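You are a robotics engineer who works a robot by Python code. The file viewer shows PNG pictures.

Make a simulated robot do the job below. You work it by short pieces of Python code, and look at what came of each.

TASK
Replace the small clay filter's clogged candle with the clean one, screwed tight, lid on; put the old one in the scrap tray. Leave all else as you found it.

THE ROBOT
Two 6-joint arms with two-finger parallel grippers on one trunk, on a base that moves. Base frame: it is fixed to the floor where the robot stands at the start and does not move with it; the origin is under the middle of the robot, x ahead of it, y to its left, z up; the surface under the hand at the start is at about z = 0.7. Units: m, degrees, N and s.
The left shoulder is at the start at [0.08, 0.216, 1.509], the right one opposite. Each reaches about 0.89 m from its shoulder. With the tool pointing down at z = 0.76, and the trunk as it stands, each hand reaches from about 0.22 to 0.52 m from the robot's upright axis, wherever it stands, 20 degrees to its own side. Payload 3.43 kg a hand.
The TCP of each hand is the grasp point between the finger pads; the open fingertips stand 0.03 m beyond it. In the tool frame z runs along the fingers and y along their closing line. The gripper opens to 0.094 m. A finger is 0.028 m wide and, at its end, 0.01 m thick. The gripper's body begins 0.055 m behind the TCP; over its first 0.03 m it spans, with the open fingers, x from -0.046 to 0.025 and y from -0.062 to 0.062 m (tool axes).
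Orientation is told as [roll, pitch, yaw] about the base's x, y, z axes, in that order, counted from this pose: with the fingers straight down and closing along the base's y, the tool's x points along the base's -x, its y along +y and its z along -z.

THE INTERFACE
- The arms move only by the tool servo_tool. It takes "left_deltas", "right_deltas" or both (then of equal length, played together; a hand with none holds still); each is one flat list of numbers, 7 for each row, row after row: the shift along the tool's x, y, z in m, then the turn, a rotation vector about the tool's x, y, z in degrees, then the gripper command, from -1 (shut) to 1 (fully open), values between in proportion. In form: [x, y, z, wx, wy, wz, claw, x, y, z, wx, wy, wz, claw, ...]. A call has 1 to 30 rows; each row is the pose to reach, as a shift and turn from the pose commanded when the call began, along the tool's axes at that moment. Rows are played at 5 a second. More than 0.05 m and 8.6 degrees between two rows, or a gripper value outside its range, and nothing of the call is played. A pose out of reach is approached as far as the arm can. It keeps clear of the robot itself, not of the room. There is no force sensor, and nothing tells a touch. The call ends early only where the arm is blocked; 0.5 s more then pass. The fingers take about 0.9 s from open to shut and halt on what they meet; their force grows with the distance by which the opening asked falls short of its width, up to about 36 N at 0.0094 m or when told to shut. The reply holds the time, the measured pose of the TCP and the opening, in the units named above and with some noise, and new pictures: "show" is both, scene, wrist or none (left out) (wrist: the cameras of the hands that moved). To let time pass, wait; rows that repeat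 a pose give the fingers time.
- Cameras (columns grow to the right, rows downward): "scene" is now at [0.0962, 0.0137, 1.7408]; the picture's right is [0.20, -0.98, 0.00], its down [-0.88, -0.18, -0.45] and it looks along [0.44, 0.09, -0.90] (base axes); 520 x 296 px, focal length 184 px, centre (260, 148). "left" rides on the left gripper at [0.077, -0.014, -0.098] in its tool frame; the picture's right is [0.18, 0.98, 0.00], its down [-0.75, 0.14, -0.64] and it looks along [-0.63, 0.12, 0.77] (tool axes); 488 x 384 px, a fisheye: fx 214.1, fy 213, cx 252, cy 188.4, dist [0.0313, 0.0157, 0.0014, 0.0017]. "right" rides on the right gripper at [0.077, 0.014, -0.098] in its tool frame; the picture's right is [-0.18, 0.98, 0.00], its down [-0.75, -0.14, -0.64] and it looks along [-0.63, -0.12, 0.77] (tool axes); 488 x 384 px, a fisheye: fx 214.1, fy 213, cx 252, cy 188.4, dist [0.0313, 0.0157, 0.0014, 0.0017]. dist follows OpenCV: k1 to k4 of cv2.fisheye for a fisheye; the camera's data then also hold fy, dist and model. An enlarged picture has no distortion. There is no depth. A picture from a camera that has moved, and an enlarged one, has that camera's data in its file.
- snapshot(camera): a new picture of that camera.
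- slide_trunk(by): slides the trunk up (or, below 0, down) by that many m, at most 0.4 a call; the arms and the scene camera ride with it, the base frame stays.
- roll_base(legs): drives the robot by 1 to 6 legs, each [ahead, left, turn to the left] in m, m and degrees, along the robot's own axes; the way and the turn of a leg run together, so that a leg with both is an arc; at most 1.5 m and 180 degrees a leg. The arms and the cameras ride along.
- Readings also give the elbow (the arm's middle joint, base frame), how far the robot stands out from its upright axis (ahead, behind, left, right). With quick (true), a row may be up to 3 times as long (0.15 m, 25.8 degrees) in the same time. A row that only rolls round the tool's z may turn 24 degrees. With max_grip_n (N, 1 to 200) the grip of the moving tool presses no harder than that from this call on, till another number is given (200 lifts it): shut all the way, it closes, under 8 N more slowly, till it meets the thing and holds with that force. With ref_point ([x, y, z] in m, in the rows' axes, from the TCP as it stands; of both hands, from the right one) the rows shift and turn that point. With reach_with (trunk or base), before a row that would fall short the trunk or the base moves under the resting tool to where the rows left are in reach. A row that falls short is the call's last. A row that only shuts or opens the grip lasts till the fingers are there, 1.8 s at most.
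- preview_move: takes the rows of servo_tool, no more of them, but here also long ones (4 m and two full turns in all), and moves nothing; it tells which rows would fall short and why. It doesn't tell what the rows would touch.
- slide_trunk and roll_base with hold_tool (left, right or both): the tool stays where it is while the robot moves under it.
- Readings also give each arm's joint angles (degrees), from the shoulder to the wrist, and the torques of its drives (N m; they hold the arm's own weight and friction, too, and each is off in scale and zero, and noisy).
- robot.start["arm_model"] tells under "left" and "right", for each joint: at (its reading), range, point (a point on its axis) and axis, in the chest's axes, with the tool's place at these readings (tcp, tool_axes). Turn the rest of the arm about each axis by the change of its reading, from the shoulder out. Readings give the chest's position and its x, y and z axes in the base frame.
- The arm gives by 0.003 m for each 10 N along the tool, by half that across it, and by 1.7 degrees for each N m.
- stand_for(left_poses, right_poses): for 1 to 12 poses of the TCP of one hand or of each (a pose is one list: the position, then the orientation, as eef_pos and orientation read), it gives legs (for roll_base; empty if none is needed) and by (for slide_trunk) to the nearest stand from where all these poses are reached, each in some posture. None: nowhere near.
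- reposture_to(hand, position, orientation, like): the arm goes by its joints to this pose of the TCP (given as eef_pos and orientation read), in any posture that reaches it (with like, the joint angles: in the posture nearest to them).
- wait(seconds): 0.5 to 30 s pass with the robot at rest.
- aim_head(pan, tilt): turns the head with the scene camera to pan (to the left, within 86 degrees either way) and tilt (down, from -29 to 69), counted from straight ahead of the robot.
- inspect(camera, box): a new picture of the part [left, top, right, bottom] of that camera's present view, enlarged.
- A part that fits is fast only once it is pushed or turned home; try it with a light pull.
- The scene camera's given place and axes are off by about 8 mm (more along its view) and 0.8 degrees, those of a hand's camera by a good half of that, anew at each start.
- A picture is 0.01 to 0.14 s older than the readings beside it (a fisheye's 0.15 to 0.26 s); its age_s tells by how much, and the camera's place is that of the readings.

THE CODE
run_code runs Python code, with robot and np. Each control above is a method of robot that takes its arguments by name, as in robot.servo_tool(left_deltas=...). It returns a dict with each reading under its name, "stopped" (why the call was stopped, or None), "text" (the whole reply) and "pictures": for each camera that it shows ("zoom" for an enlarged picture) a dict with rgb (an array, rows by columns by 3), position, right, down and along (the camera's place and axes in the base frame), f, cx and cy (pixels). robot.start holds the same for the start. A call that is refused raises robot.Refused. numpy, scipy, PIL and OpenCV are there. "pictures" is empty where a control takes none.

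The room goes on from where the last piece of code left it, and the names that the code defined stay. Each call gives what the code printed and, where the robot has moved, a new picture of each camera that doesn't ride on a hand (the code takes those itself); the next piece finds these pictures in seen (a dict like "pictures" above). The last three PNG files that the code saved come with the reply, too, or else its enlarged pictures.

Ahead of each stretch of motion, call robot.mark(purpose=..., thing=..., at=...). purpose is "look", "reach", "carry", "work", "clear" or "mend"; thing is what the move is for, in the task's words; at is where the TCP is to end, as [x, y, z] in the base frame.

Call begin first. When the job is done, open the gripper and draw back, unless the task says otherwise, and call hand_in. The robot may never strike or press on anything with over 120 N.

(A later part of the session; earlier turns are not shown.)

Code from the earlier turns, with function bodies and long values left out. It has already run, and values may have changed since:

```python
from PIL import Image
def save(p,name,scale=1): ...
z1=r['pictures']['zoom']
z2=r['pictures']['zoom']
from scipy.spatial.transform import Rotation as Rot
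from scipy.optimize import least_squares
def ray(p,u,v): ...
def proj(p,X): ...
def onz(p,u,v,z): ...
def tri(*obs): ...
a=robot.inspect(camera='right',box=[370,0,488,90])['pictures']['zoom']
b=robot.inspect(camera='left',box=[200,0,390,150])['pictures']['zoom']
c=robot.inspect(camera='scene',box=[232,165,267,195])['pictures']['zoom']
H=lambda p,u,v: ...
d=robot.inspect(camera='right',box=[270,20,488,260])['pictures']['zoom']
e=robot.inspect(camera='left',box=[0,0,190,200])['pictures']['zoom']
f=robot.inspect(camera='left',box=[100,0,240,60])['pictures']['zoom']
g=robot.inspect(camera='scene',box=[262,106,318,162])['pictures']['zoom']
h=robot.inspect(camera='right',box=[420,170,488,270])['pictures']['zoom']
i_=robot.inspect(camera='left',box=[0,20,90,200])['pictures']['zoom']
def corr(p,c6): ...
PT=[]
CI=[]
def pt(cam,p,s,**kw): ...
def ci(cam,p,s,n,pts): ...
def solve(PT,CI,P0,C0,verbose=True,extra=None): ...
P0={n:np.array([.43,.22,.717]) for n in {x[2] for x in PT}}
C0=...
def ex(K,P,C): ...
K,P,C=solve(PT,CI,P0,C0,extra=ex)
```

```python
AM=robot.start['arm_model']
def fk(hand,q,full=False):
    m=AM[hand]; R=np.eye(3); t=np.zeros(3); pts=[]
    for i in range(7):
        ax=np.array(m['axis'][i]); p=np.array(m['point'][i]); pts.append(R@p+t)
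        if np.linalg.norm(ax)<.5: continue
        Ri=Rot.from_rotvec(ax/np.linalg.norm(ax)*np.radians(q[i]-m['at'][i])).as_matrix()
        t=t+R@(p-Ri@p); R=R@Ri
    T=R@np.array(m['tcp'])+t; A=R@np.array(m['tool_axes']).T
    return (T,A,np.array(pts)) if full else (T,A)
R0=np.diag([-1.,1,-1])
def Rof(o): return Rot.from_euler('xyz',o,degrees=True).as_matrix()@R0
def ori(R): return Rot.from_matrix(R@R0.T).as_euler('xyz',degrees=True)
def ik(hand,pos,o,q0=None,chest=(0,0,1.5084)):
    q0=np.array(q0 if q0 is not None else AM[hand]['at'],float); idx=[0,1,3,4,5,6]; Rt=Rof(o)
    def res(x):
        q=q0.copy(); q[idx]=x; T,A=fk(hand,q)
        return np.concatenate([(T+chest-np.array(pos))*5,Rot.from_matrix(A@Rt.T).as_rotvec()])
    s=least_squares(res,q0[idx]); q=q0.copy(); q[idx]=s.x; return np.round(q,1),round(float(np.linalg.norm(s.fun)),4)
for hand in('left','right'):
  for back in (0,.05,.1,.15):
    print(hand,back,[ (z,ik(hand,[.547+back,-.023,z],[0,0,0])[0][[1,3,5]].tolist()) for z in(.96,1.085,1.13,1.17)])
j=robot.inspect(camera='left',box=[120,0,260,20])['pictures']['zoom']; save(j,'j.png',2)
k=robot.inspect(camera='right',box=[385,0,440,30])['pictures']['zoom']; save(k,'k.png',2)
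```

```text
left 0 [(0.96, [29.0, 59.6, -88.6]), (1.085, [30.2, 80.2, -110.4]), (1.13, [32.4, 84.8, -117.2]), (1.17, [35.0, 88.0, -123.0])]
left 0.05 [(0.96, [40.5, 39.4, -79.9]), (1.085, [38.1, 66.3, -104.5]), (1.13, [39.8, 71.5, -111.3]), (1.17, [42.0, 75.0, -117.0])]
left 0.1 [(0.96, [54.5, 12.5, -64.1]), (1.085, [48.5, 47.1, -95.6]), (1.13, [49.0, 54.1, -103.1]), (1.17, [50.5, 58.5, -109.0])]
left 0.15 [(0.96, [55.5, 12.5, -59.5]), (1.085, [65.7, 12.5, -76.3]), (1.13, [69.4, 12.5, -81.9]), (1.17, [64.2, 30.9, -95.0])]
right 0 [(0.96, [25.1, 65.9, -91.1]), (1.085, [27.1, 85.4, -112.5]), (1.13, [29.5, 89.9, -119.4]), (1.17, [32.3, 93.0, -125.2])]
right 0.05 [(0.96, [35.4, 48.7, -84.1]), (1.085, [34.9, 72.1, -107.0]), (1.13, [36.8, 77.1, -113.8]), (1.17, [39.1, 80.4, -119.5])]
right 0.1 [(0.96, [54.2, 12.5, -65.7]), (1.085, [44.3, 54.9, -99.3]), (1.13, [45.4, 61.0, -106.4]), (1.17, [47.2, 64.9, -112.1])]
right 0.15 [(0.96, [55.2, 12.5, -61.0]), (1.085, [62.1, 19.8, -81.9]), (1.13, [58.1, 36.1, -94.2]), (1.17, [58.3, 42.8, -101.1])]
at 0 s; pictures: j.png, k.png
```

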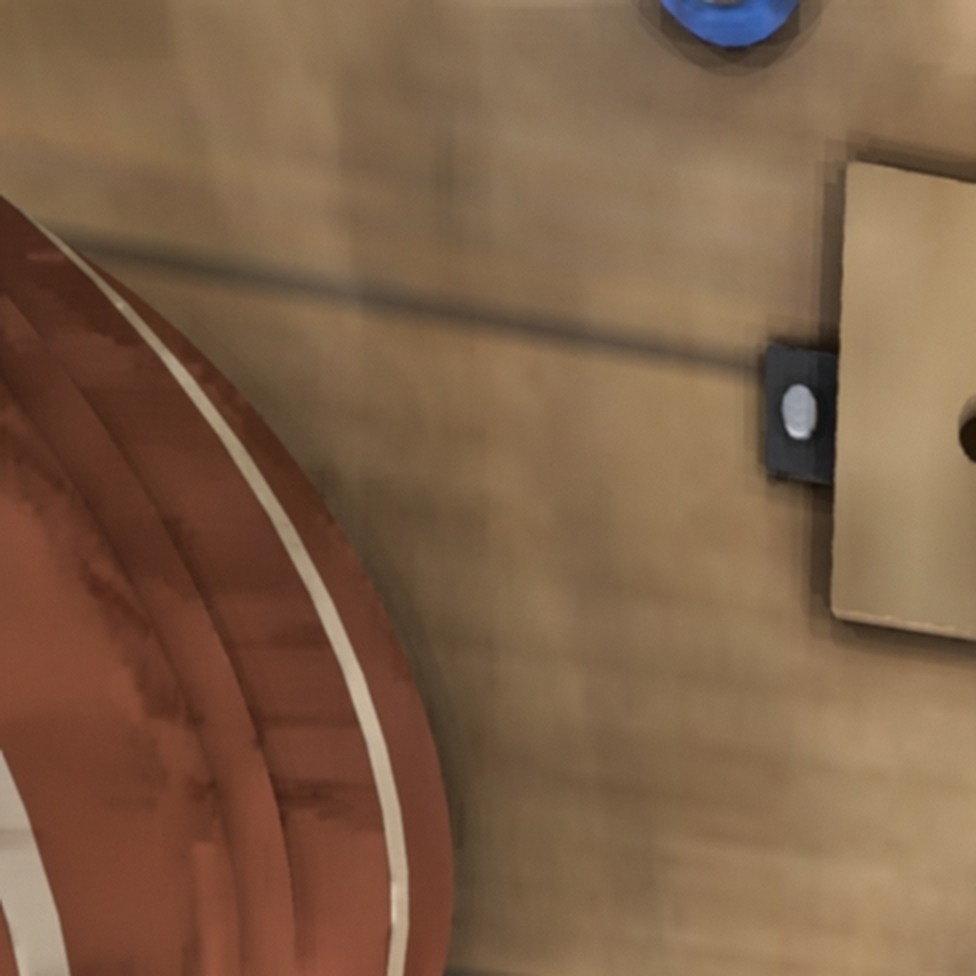

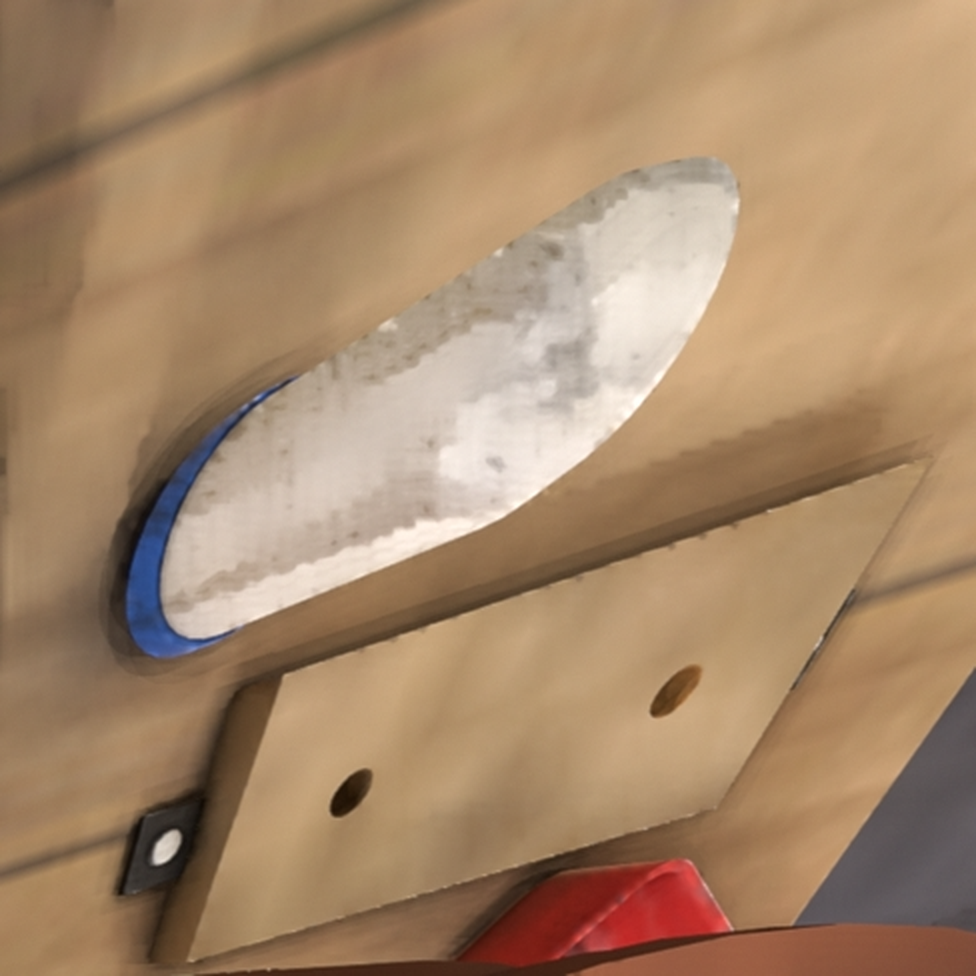

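```python
from PIL import ImageDraw
def circ(c,n=90):
    t=np.linspace(0,2*np.pi,n); return np.stack([c[0]+c[3]*np.cos(t),c[1]+c[3]*np.sin(t),np.full(n,c[2])],1)
def overlay(p,cam,circles,name,s=2,pts=()):
    q=corr(p,K[cam]); im=Image.fromarray(p['rgb']); im=im.resize((im.width*s,im.height*s),Image.LANCZOS); dr=ImageDraw.Draw(im)
    for cc,col in circles:
        uv=proj(q,circ(cc))*s; dr.line([tuple(x) for x in uv],fill=col,width=1)
    for X,col in pts:
        u,v=proj(q,X)[0]*s; dr.line([(u-6,v),(u+6,v)],fill=col); dr.line([(u,v-6),(u,v+6)],fill=col)
    im.save(name); return im
# silhouette fit: capsule-like body
sil=[('right',k,[(330,357),(420,302),(500,251),(580,197),(650,166),(710,156),(740,195),(728,265),(690,342),(630,417),(560,478),(505,519),(400,565),(300,605)]),
     ('scene',c,[(412,315),(403,270),(420,218),(460,185),(500,176),(550,192),(580,230),(592,285)]),
     ('left',e,[(747,5),(770,80),(790,140),(879,5),(885,70)])]
def sdf(X,x):
    cx,cy,r,zt,hd=x; rho=np.hypot(X[:,0]-cx,X[:,1]-cy); dz=np.maximum(X[:,2]-(zt-hd),0)
    return np.where(X[:,2]>.72,(np.hypot(rho/r,dz/hd)-1)*r,1)
def res(x):
    o_=[]
    for cm,p,pts in sil:
        q=corr(p,K[cm])
        for u,v in pts:
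            o,d_=ray(q,u/2,v/2); zz=np.linspace(.721,.87,600); X=o+np.outer((zz-o[2])/d_[2],d_); o_.append(sdf(X,x).min())
    return np.array(o_)*1000
s=least_squares(res,[.354,.142,.025,.81,.02],x_scale=.01,diff_step=1e-4); print(s.x,np.round(s.fun,1))
cx,cy,r_,zt,hd=s.x
cs=[((cx,cy,.715,.0274),'yellow'),((cx,cy,.700,.0274),'lime'),((cx,cy,zt-hd,r_),'red')]
overlay(k,'right',cs,'o1.png'); overlay(c,'scene',cs,'o2.png'); overlay(e,'left',cs,'o3.png');
```

```text
[0.3548 0.142  0.0249 0.8289 0.0334] [ 0.1 -0.4 -0.5  0.2  0.4  0.8  0.  -0.5  0.   0.5  0.3  0.9  0.3  0.2
 -0.4 -0.4 -0.8 -1.  -0.5  0.2  0.1  0.1 -0.2 -0.2 -0.2  0.5  0.4]
at 0 s; pictures: o1.png, o2.png, o3.png
```

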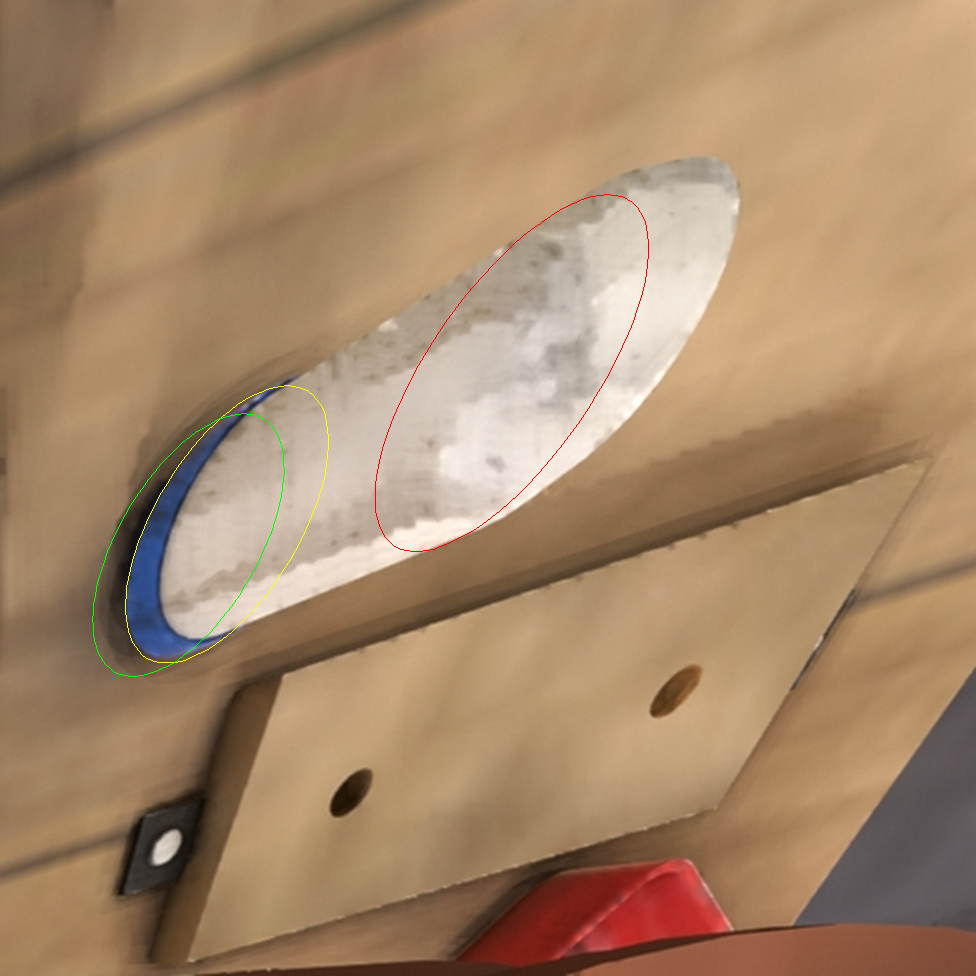

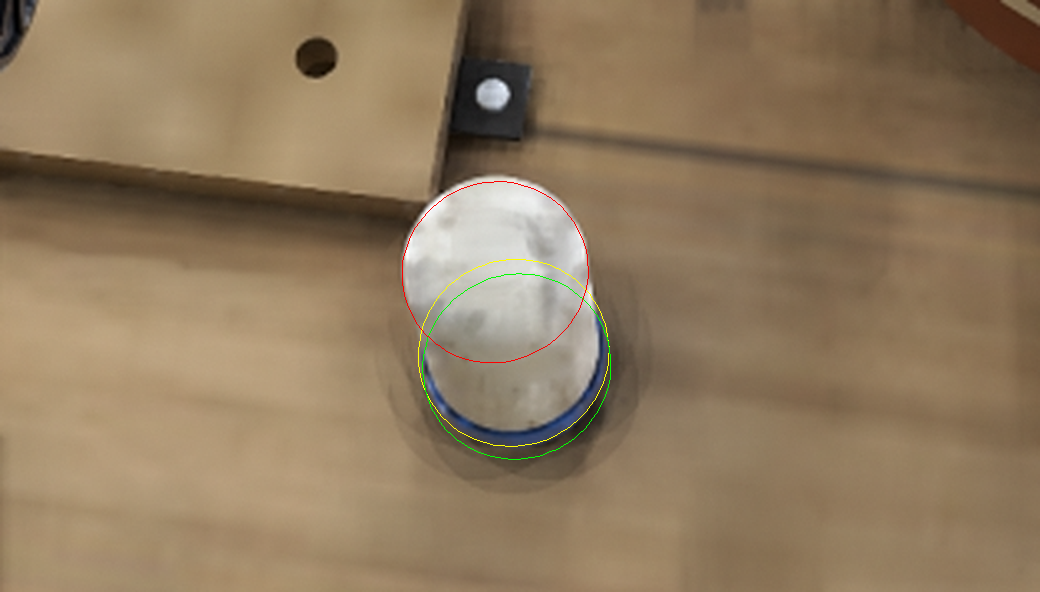

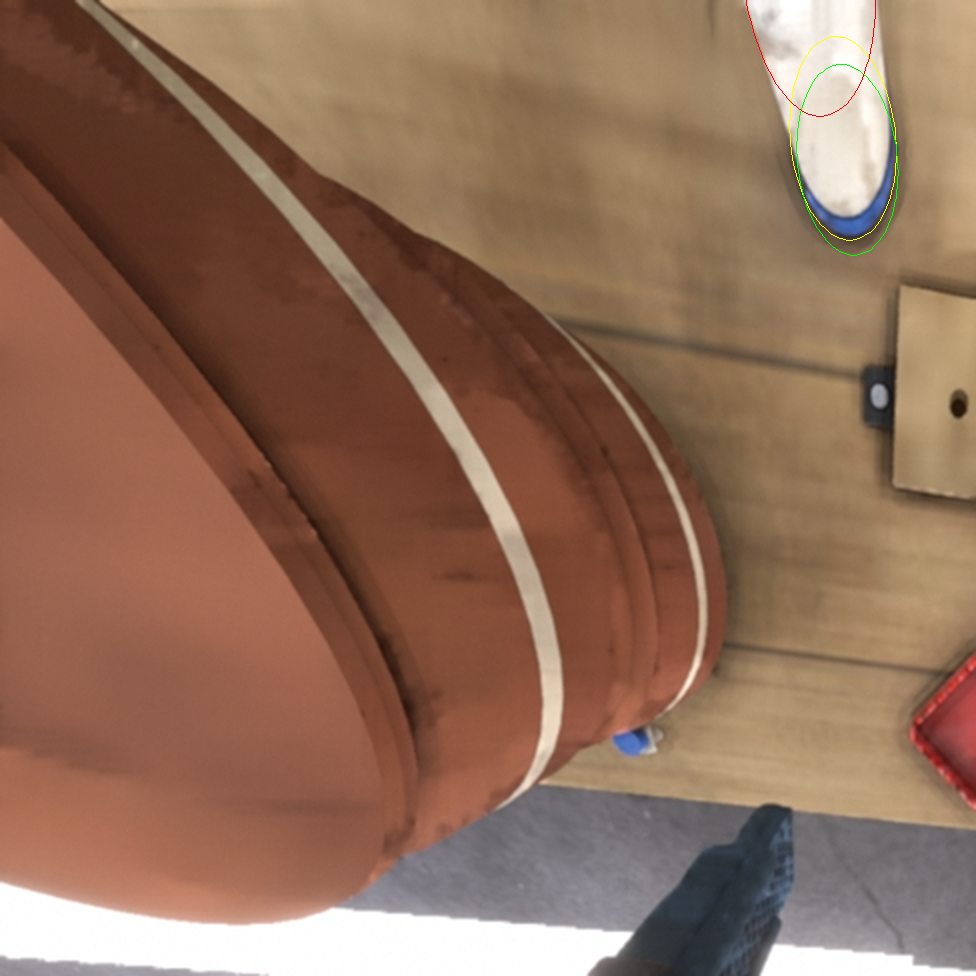

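```python
from scipy.spatial.transform import Slerp
from scipy.interpolate import PchipInterpolator
S={'r':robot.start}; CMD={}; GR={'left':1.,'right':1.}; LOG=[]
def sync(r,hands=('left','right')):
    for hd_ in hands: CMD[hd_]=(np.array(r[hd_+'_eef_pos'],float),Rof(r[hd_+'_orientation']))
def show(r,hands=('left','right')):
    print('t',r['time_s'],'stopped',r['stopped'],'chest',r['chest position'],'base',r['robot x, y, heading'])
    for hd_ in hands: print(hd_,r[hd_+'_eef_pos'],r[hd_+'_orientation'],'w',r[hd_+'_width'],'q',r[hd_+'_joint angles'],'tau',r[hd_+'_joint torques'])
def rows_of(hand,poses):
    p0,Rc=CMD[hand]; out=[]
    for p,R,g_ in poses: out+=list(Rc.T@(np.array(p)-p0))+list(np.degrees(Rot.from_matrix(Rc.T@R).as_rotvec()))+[float(g_)]
    return [float(x) for x in out]
def play(hand,poses,show_='none',**kw):
    r=robot.servo_tool(**{hand+'_deltas':rows_of(hand,poses)},show=show_,**kw); S['r']=r; LOG.append(r)
    if r['stopped']: print('STOPPED',r['stopped']); sync(r,[hand])
    else: CMD[hand]=(np.array(poses[-1][0],float),poses[-1][1])
    GR[hand]=poses[-1][2]; return r
def Rtz(yaw,tilt=0,head=0):
    # upright tool at this yaw, then leaned so that the fingers point 'tilt' deg toward the heading 'head'
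    ax=np.array([np.sin(np.radians(head)),-np.cos(np.radians(head)),0])
    return Rot.from_rotvec(ax*np.radians(tilt)).as_matrix()@Rof([0,0,yaw])
def path(W,vmax=.04,wmax=7.5,nmin=3,ease=True):
    # W rows: x,y,z,yaw,tilt,head,grip ; smooth curve through them
    W=np.array(W,float); dl=[max(np.linalg.norm(W[i+1,:3]-W[i,:3])/vmax,np.hypot(W[i+1,3]-W[i,3],W[i+1,4]-W[i,4])/wmax,.3) for i in range(len(W)-1)]
    t=np.concatenate([[0],np.cumsum(dl)]); F=PchipInterpolator(t,W); tt=np.linspace(0,t[-1],1000); X=F(tt)
    Rs=Rot.from_matrix([Rtz(*x[3:6]) for x in X])
    ds=np.maximum(np.linalg.norm(np.diff(X[:,:3],axis=0),axis=1)/vmax,np.degrees((Rs[:-1].inv()*Rs[1:]).magnitude())/wmax)+1e-9
    sl=np.concatenate([[0],np.cumsum(ds)]); L=sl[-1]; n=max(nmin,int(np.ceil(L+(1.5 if ease else 0))))
    v=np.ones(n)
    if ease: v[0]=.5; v[-1]=.35; v[-2]=min(v[-2],.7)
    u=np.cumsum(v)/v.sum()*L; Y=F(np.interp(u,sl,tt)); Y[-1]=W[-1]
    return [(y[:3],Rtz(*y[3:6]),float(np.clip(y[6],-1,1))) for y in Y]
def check(hand,poses,q=None,chest=None,pr=True):
    r=S['r']; q=np.array(q if q is not None else r[hand+'_joint angles']); ch=np.array(chest if chest is not None else r['chest position']); Q=[]
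    for p,R,g_ in poses:
        q,er=ik(hand,p,ori(R),q,ch); Q.append(q)
        if pr: print(np.round(p,3),q[[0,1,3,4,5,6]],er if er>.001 else '')
    return np.array(Q)
robot.mark(purpose='reach',thing='lid of the clay filter',at=[0.547,-0.023,1.085])
r=robot.roll_base(legs=[[-0.06,0,0]]); S['r']=r; sync(r); show(r); print(r['text'][-300:])
```

```text
t 0.9 stopped None chest [-0.0825, -0.001, 1.5085] base [-0.0603, 0.0005, -0.1]
left [0.5164, 0.2333, 1.0598] [0.0, -0.8, 0.1] w 0.0939 q [2.0, 27.2, 0.0, 79.1, 0.0, -106.2, -2.0] tau [-0.22, 12.72, -1.13, 5.1, 0.14, 0.16, -0.06]
right [0.4135, -0.1858, 1.0562] [0.0, -0.8, 0.0] w 0.0937 q [-4.2, 11.0, 0.0, 103.1, 0.0, -114.1, 4.2] tau [0.6, 14.52, -0.01, 7.19, 0.06, 0.2, -0.23]
[0.1221, -0.2093, 1.1617]
trunk travel left (down, up): [-0.84, 0.0]
robot x, y, heading: [-0.0603, 0.0005, -0.1]
stands out: [0.625, 0.374, 0.305, 0.304]
chest position: [-0.0825, -0.001, 1.5085]
chest axes: [[0.9999, 0.0, 0.014], [0.0, 1.0, 0.0], [-0.014, 0.0, 0.9999]]
head pan, tilt: [11.8, 63.4]
at 1 s; pictures: scene
```

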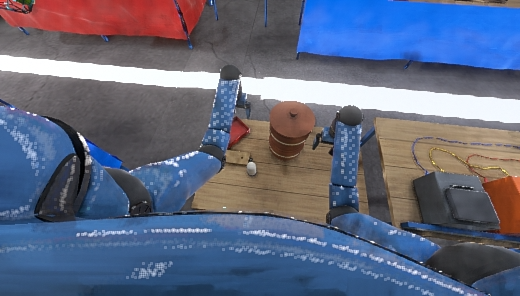

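```python
r=robot.snapshot(camera='right'); print(r.keys()); print(r['text'])
p=r['pictures']['right']; print(p['position'],p['along'])
```

```text
dict_keys(['stopped', 'text', 'taken', 'pictures'])
taken
[ 0.334  -0.1711  1.1537] [ 0.6418 -0.1192 -0.7576]
at 1 s; pictures: none, as the robot has not moved
```

```python
r=robot.wait(seconds=1.0); S['r']=r; sync(r); show(r); print(r['chest axes'])
```

```text
t 1.9 stopped None chest [-0.0562, -0.0006, 1.5073] base [-0.0598, 0.0005, -0.1]
left [0.5354, 0.2326, 1.048] [-0.1, 0.2, 0.0] w 0.0939 q [2.0, 27.2, 0.0, 79.0, 0.0, -106.2, -2.0] tau [0.11, 11.88, -0.49, 5.28, 0.04, -0.13, -0.07]
right [0.4321, -0.1853, 1.0486] [0.0, 0.1, 0.0] w 0.0937 q [-4.2, 11.1, 0.0, 103.0, 0.0, -114.1, 4.2] tau [0.72, 12.69, -0.08, 7.89, 0.13, -0.2, -0.21]
[[1.0, 0.0, -0.0042], [0.0, 1.0, 0.0], [0.0042, 0.0, 1.0]]
at 2 s; pictures: scene
```

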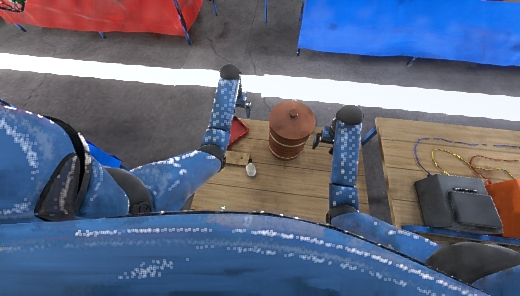

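```python
r=robot.wait(seconds=1.5); S['r']=r; sync(r); show(r); print(r['chest axes'])
p0=CMD['right'][0]
W=[[*p0,0,0,0,1],[.465,-.185,1.095,0,6,0,.8],[.515,-.135,1.128,0,4,0,.6],[.547,-.023,1.125,0,0,0,.5]]
ps=path(W); check('right',ps)
print(robot.preview_move(right_deltas=rows_of('right',ps))['text'])
```

```text
t 3.4 stopped None chest [-0.062, -0.0004, 1.5075] base [-0.0602, 0.0005, -0.1]
left [0.5327, 0.2331, 1.0509] [-0.1, 0.1, 0.0] w 0.0939 q [2.0, 27.2, 0.0, 79.0, 0.0, -106.2, -2.0] tau [0.86, 12.15, -0.72, 4.81, 0.07, -0.05, -0.04]
right [0.4279, -0.1852, 1.0506] [0.0, 0.0, 0.0] w 0.0937 q [-4.2, 11.0, 0.0, 103.1, 0.0, -114.1, 4.2] tau [0.58, 13.08, 0.25, 7.78, 0.11, -0.1, -0.2]
[[1.0, 0.0, -0.0007], [0.0, 1.0, 0.0], [0.0007, 0.0, 1.0]]
[ 0.439 -0.185  1.066] [  -4.3   12.2  104.5   -0.2 -114.     4.2] 
[ 0.466 -0.185  1.096] [  -4.2   16.   104.6   -0.5 -114.6    3.9] 
[ 0.492 -0.167  1.117] [  -6.1   21.8  100.    -0.6 -116.6    5.8] 
[ 0.514 -0.137  1.128] [  -9.3   26.8   94.    -0.7 -116.9    9. ] 
[ 0.53  -0.101  1.128] [ -12.9   30.9   87.1   -0.7 -115.4   12.5] 
[ 0.542 -0.064  1.127] [ -16.4   34.8   80.2   -0.4 -113.6   16.2] 
[ 0.546 -0.037  1.126] [ -18.8   37.3   75.4   -0.2 -112.3   18.7] 
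[ 0.547 -0.023  1.125] [ -20.    38.5   73.1    0.  -111.7   20. ] 
right hand would fall short: row 3, 4 (row 3: joint 5 at its end (1 is at the shoulder); short by 0.02 m and 1.0 degrees; another posture of the arm reaches the last pose; with reach_with the robot looks for a place from which the rows are in reach)
at 3 s; pictures: scene
```

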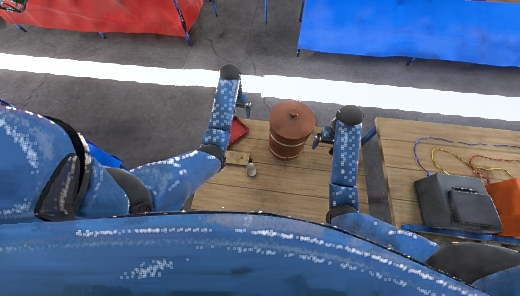

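```python
W=[[*p0,0,0,0,1],[.470,-.185,1.095,0,9,0,.8],[.520,-.135,1.13,0,8,0,.6],[.547,-.023,1.127,0,0,0,.5]]
ps=path(W); Q=check('right',ps,pr=False); print(Q[:,5])
t=robot.preview_move(right_deltas=rows_of('right',ps))['text']; print(t)
if 'fall short' not in t or 'no row' in t:
    robot.mark(purpose='reach',thing='lid of the clay filter',at=[0.547,-0.023,1.085])
    r=play('right',ps); show(r)
    r1=robot.snapshot(camera='right')['pictures']['right']; save(r1,'r1.png',2)
    r1z=robot.inspect(camera='right',box=[150,40,350,240])['pictures']['zoom']
    overlay(r1z,'right',[(C['knob'],'lime'),(C['lid'],'yellow')],'r1z.png')
```

```text
[-113.1 -111.4 -113.  -114.  -113.5 -112.9 -112.5 -112.2 -111.9]
every row is in reach
t 6.0 stopped None chest [-0.0625, -0.0003, 1.5075] base [-0.0602, 0.0005, -0.1]
left [0.5324, 0.2332, 1.0511] [0.0, 0.0, 0.1] w 0.0939 q [2.0, 27.2, 0.0, 79.0, 0.0, -106.2, -2.0] tau [0.4, 12.66, -0.49, 5.78, 0.07, -0.08, -0.12]
right [0.5467, -0.0227, 1.128] [0.0, 0.0, -0.2] w 0.0701 q [-20.1, 38.6, 0.0, 73.5, -0.1, -112.0, 20.3] tau [0.62, 21.54, 0.16, 7.75, 0.06, -0.11, -0.18]
at 6 s; pictures: scene, r1.png, r1z.png
```

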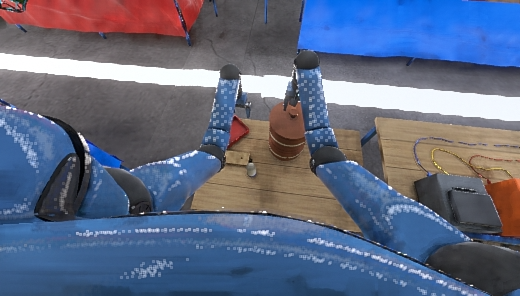

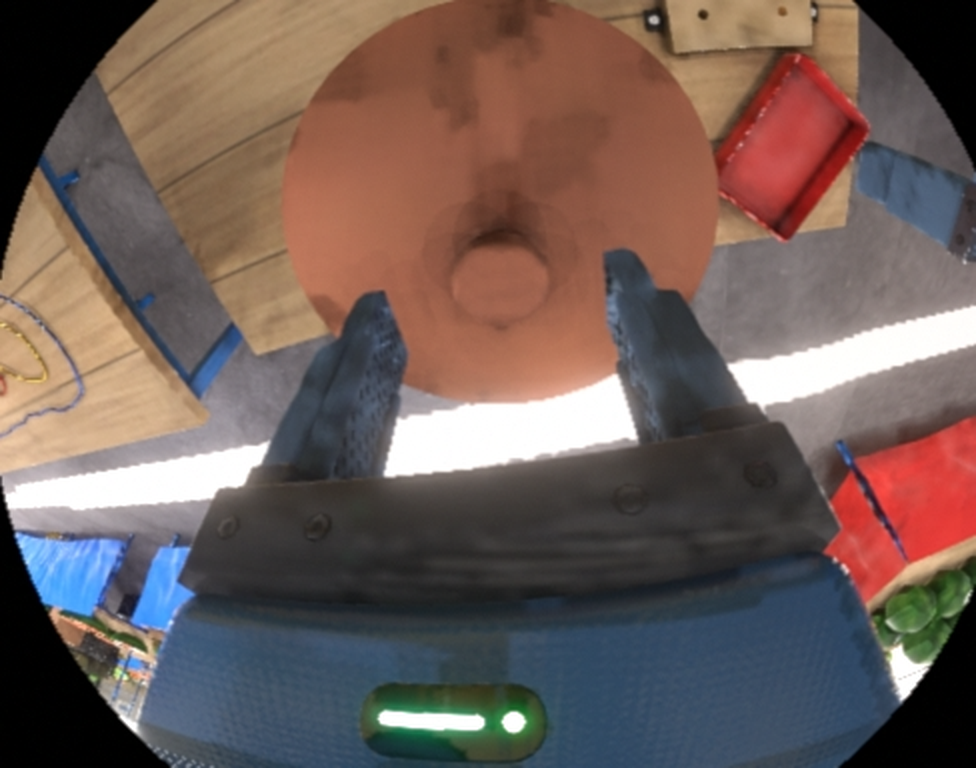

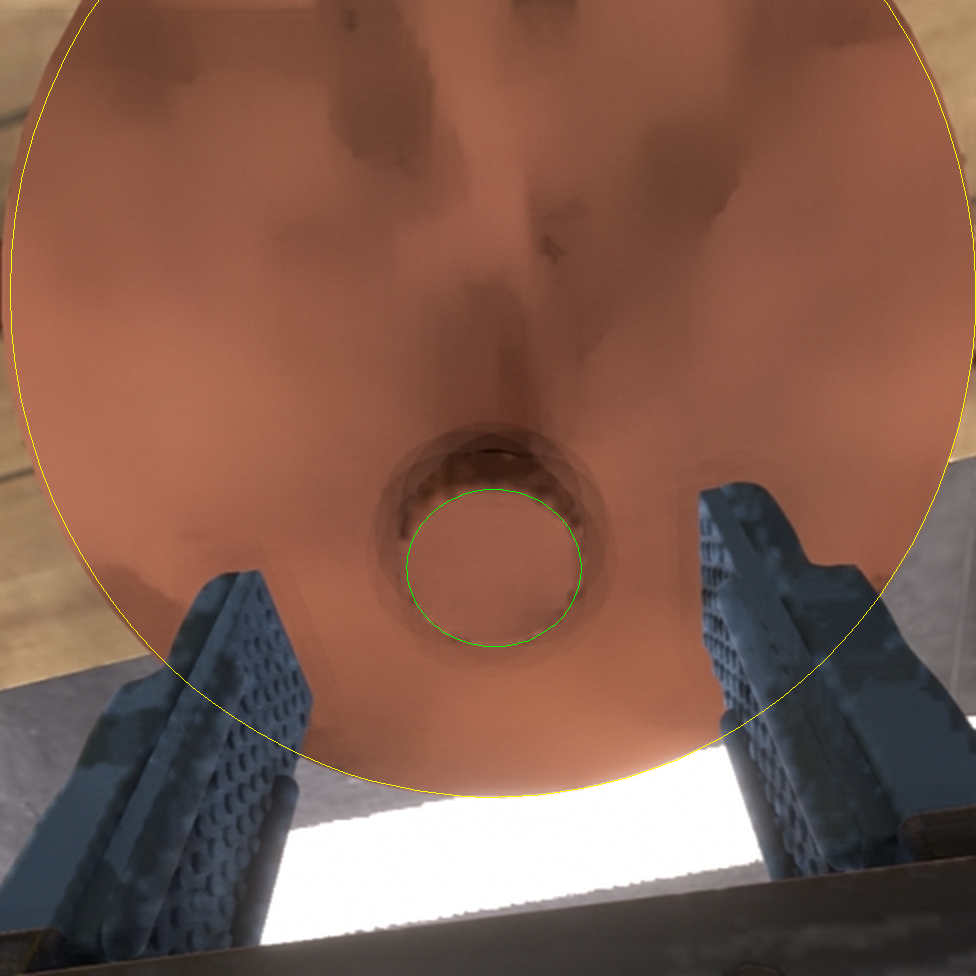

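```python
def fitrz(p,cam,pts,cxy,x0,s=2):
    q=corr(p,K[cam])
    def res(x): return [np.linalg.norm(onz(q,u/s,v/s,x[0])[:2]-cxy)-x[1] for u,v in pts]
    s_=least_squares(res,x0,x_scale=.01); return s_.x,np.round(s_.fun,4)
nb=fitrz(h,'right',[(186,368),(215,332),(270,298),(330,277),(400,271)],C['knob'][:2],[1.05,.011]); print('neck base',nb)
print('knob low edge',fitrz(h,'right',[(256,510),(290,465),(400,408),(530,364),(650,353)],C['knob'][:2],[1.068,.017]))
```

```text
neck base (array([1.0517, 0.0115]), array([ 0.0002,  0.0001,  0.    , -0.0002, -0.0001]))
knob low edge (array([1.0705, 0.0182]), array([ 0.0003,  0.0009, -0.0005, -0.0004, -0.0004]))
at 6 s; pictures: none, as the robot has not moved
```

```python
LID=np.array([.547,-.0228,1.087])
ps=path([[*CMD['right'][0],0,0,0,.5],[*LID,0,0,0,.1]],vmax=.025)
ps.append((LID,Rtz(0),-1))
r=play('right',ps); show(r,['right'])
r2z=robot.inspect(camera='right',box=[150,60,350,260])['pictures']['zoom']
overlay(r2z,'right',[(C['knob'],'lime'),(C['lid'],'yellow')],'r2z.png');
```

```text
t 8.1 stopped None chest [-0.0627, 0.0012, 1.5078] base [-0.0602, 0.0005, -0.1]
right [0.5472, -0.0225, 1.0865] [-0.1, 0.1, 0.2] w 0.0356 q [-20.1, 37.1, 0.0, 68.7, -0.1, -105.9, 20.0] tau [0.5, 19.82, 0.05, 7.89, 0.08, -0.27, -0.27]
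at 8 s; pictures: scene, r2z.png
```

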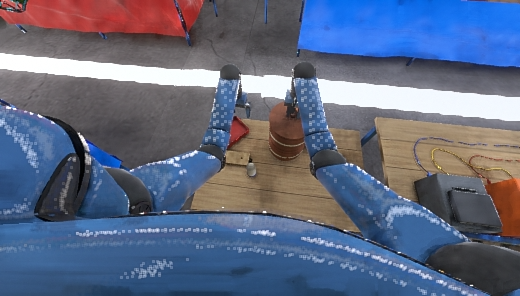

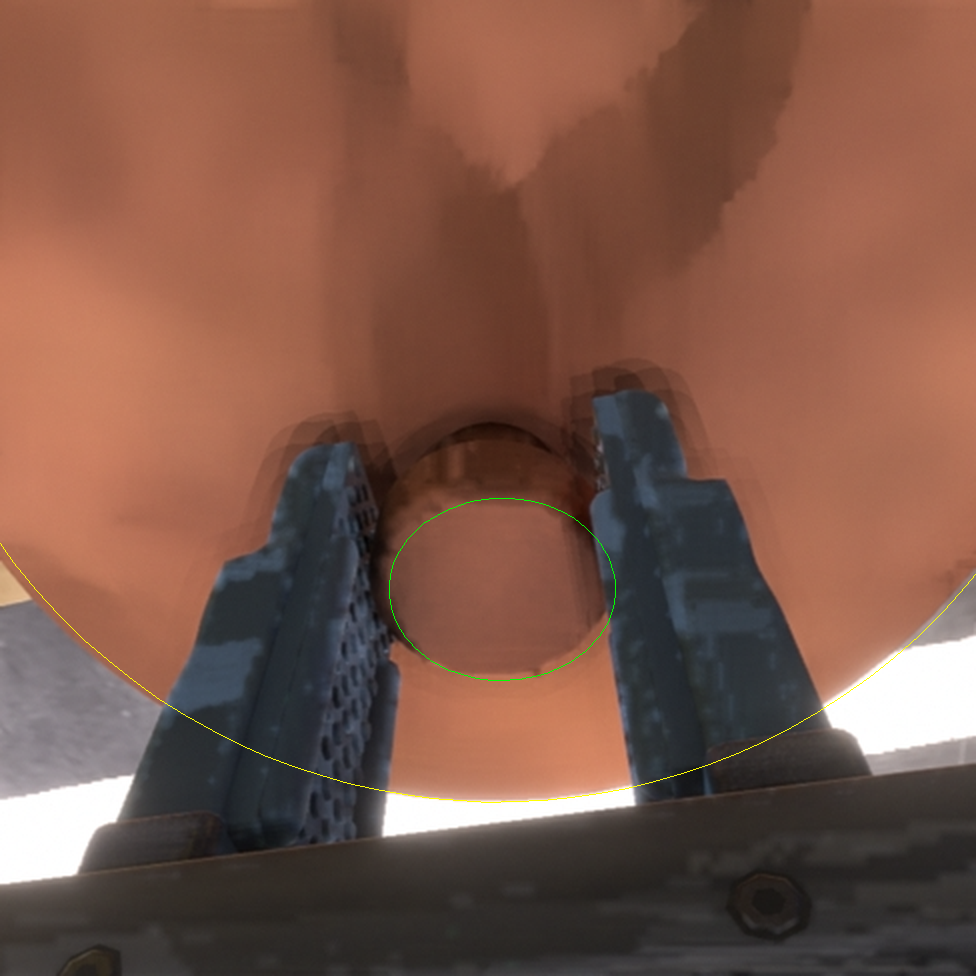

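```python
PARK=np.array([.555,-.32,1.11])
W=[[*LID,0,0,0,-1],[.547,-.0228,1.122,0,0,0,-1],[.555,-.06,1.136,0,0,0,-1],[.57,-.17,1.132,0,0,0,-1],[*PARK,0,0,0,-1]]
ps=[(LID+[0,0,.004],Rtz(0),-1)]+path([[*(LID+[0,0,.004]),0,0,0,-1]]+W[1:],vmax=.028); Q=check('right',ps)
t=robot.preview_move(right_deltas=rows_of('right',ps))['text']; print(t)
if 'every row' in t:
    robot.mark(purpose='carry',thing='lid of the clay filter',at=list(PARK))
    r=play('right',ps); show(r)
    s1=robot.inspect(camera='scene',box=[255,90,335,170])['pictures']['zoom']; save(s1,'s1.png',2)
    l1=robot.inspect(camera='left',box=[0,20,90,200])['pictures']['zoom']; save(l1,'l1.png',2)
    r3=robot.snapshot(camera='right')['pictures']['right']; save(r3,'r3.png',2)
```

```text
[ 0.547 -0.023  1.091] [ -19.9   37.2   69.2    0.  -106.4   19.9] 
[ 0.547 -0.023  1.104] [ -19.9   37.6   70.8    0.  -108.5   19.9] 
[ 0.548 -0.029  1.128] [ -19.2   38.6   73.6    0.  -112.2   19.2] 
[ 0.554 -0.054  1.136] [ -16.6   38.5   75.1    0.  -113.6   16.6] 
[ 0.559 -0.08   1.136] [ -13.9   38.1   75.8    0.  -113.9   13.9] 
[ 0.564 -0.107  1.135] [ -11.1   37.9   76.1    0.  -114.    11.1] 
[ 0.568 -0.133  1.134] [  -8.4   37.7   76.1    0.  -113.9    8.4] 
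[ 0.57  -0.16   1.133] [  -5.6   37.5   76.3    0.  -113.8    5.6] 
[ 0.57  -0.187  1.131] [  -2.8   37.1   76.7    0.  -113.8    2.8] 
[ 0.569 -0.214  1.128] [  -0.1   36.7   76.9    0.  -113.6    0.1] 
[ 0.567 -0.24   1.125] [   2.7   36.3   76.9   -0.  -113.3   -2.7] 
[ 0.565 -0.267  1.12 ] [   5.5   36.    76.7   -0.  -112.8   -5.5] 
[ 0.561 -0.293  1.116] [   8.2   35.6   76.5   -0.  -112.2   -8.2] 
[ 0.557 -0.311  1.112] [  10.1   35.3   76.3   -0.  -111.7  -10.1] 
[ 0.555 -0.32   1.11 ] [  11.1   35.2   76.2   -0.  -111.5  -11.1] 
every row is in reach
t 12.3 stopped None chest [-0.0624, -0.0009, 1.5084] base [-0.0602, 0.0005, -0.1]
left [0.533, 0.2327, 1.0508] [0.0, 0.1, 0.1] w 0.0939 q [2.0, 27.2, 0.0, 79.0, 0.0, -106.2, -2.0] tau [0.51, 12.31, -0.68, 5.14, 0.11, -0.04, -0.02]
right [0.5541, -0.319, 1.1108] [-0.1, 0.2, 0.3] w 0.0356 q [10.9, 34.7, 0.0, 77.2, -0.2, -112.0, -11.2] tau [1.18, 23.66, -0.03, 10.01, 0.1, -0.08, -0.29]
at 12 s; pictures: scene, s1.png, l1.png, r3.png
```

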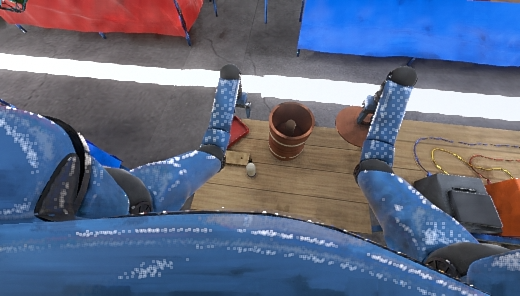

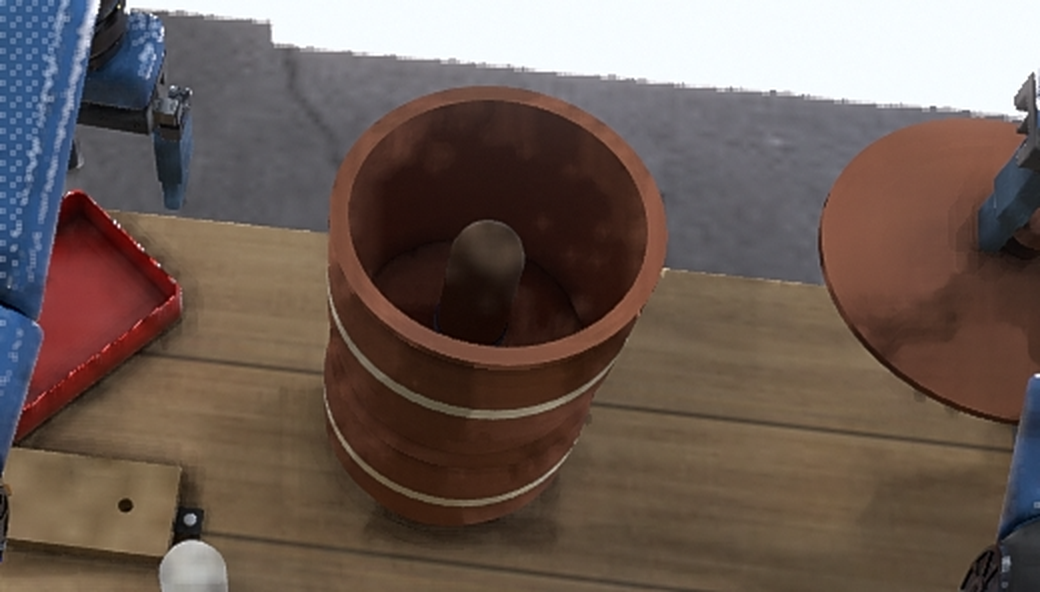

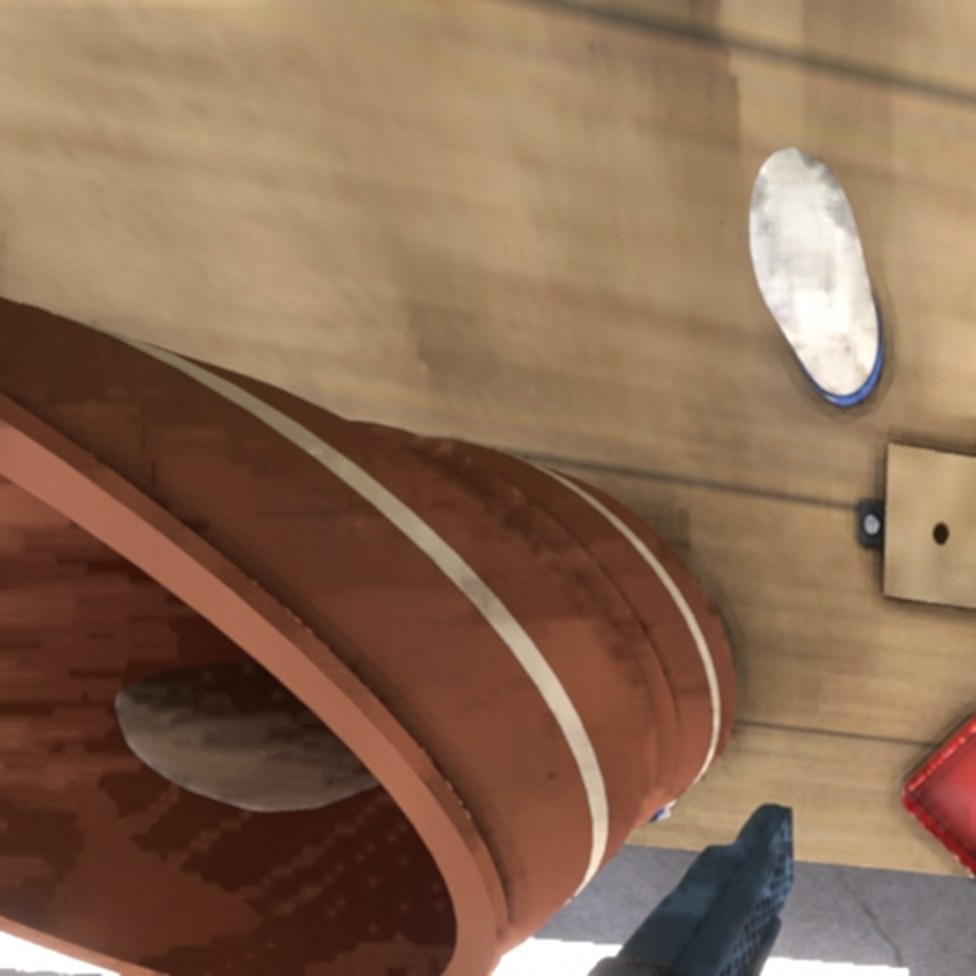

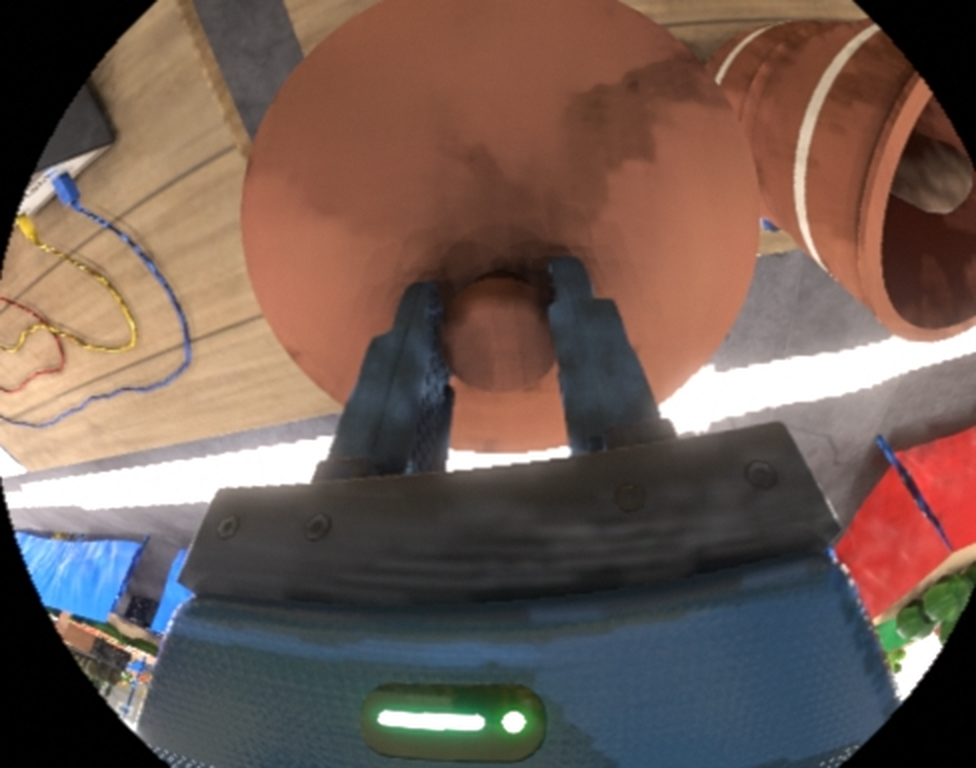

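```python
r4=robot.inspect(camera='right',box=[400,20,488,180])['pictures']['zoom']; save(r4,'r4.png',2)
s2=robot.inspect(camera='scene',box=[267,98,317,142])['pictures']['zoom']
s2b=dict(s2); s2b['rgb']=(255*(s2['rgb']/255.)**.65).astype(np.uint8); save(s2b,'s2.png',3)
s3=robot.inspect(camera='scene',box=[215,65,275,125])['pictures']['zoom']; save(s3,'s3.png',2)
```

```text
at 12 s; pictures: r4.png, s2.png, s3.png
```

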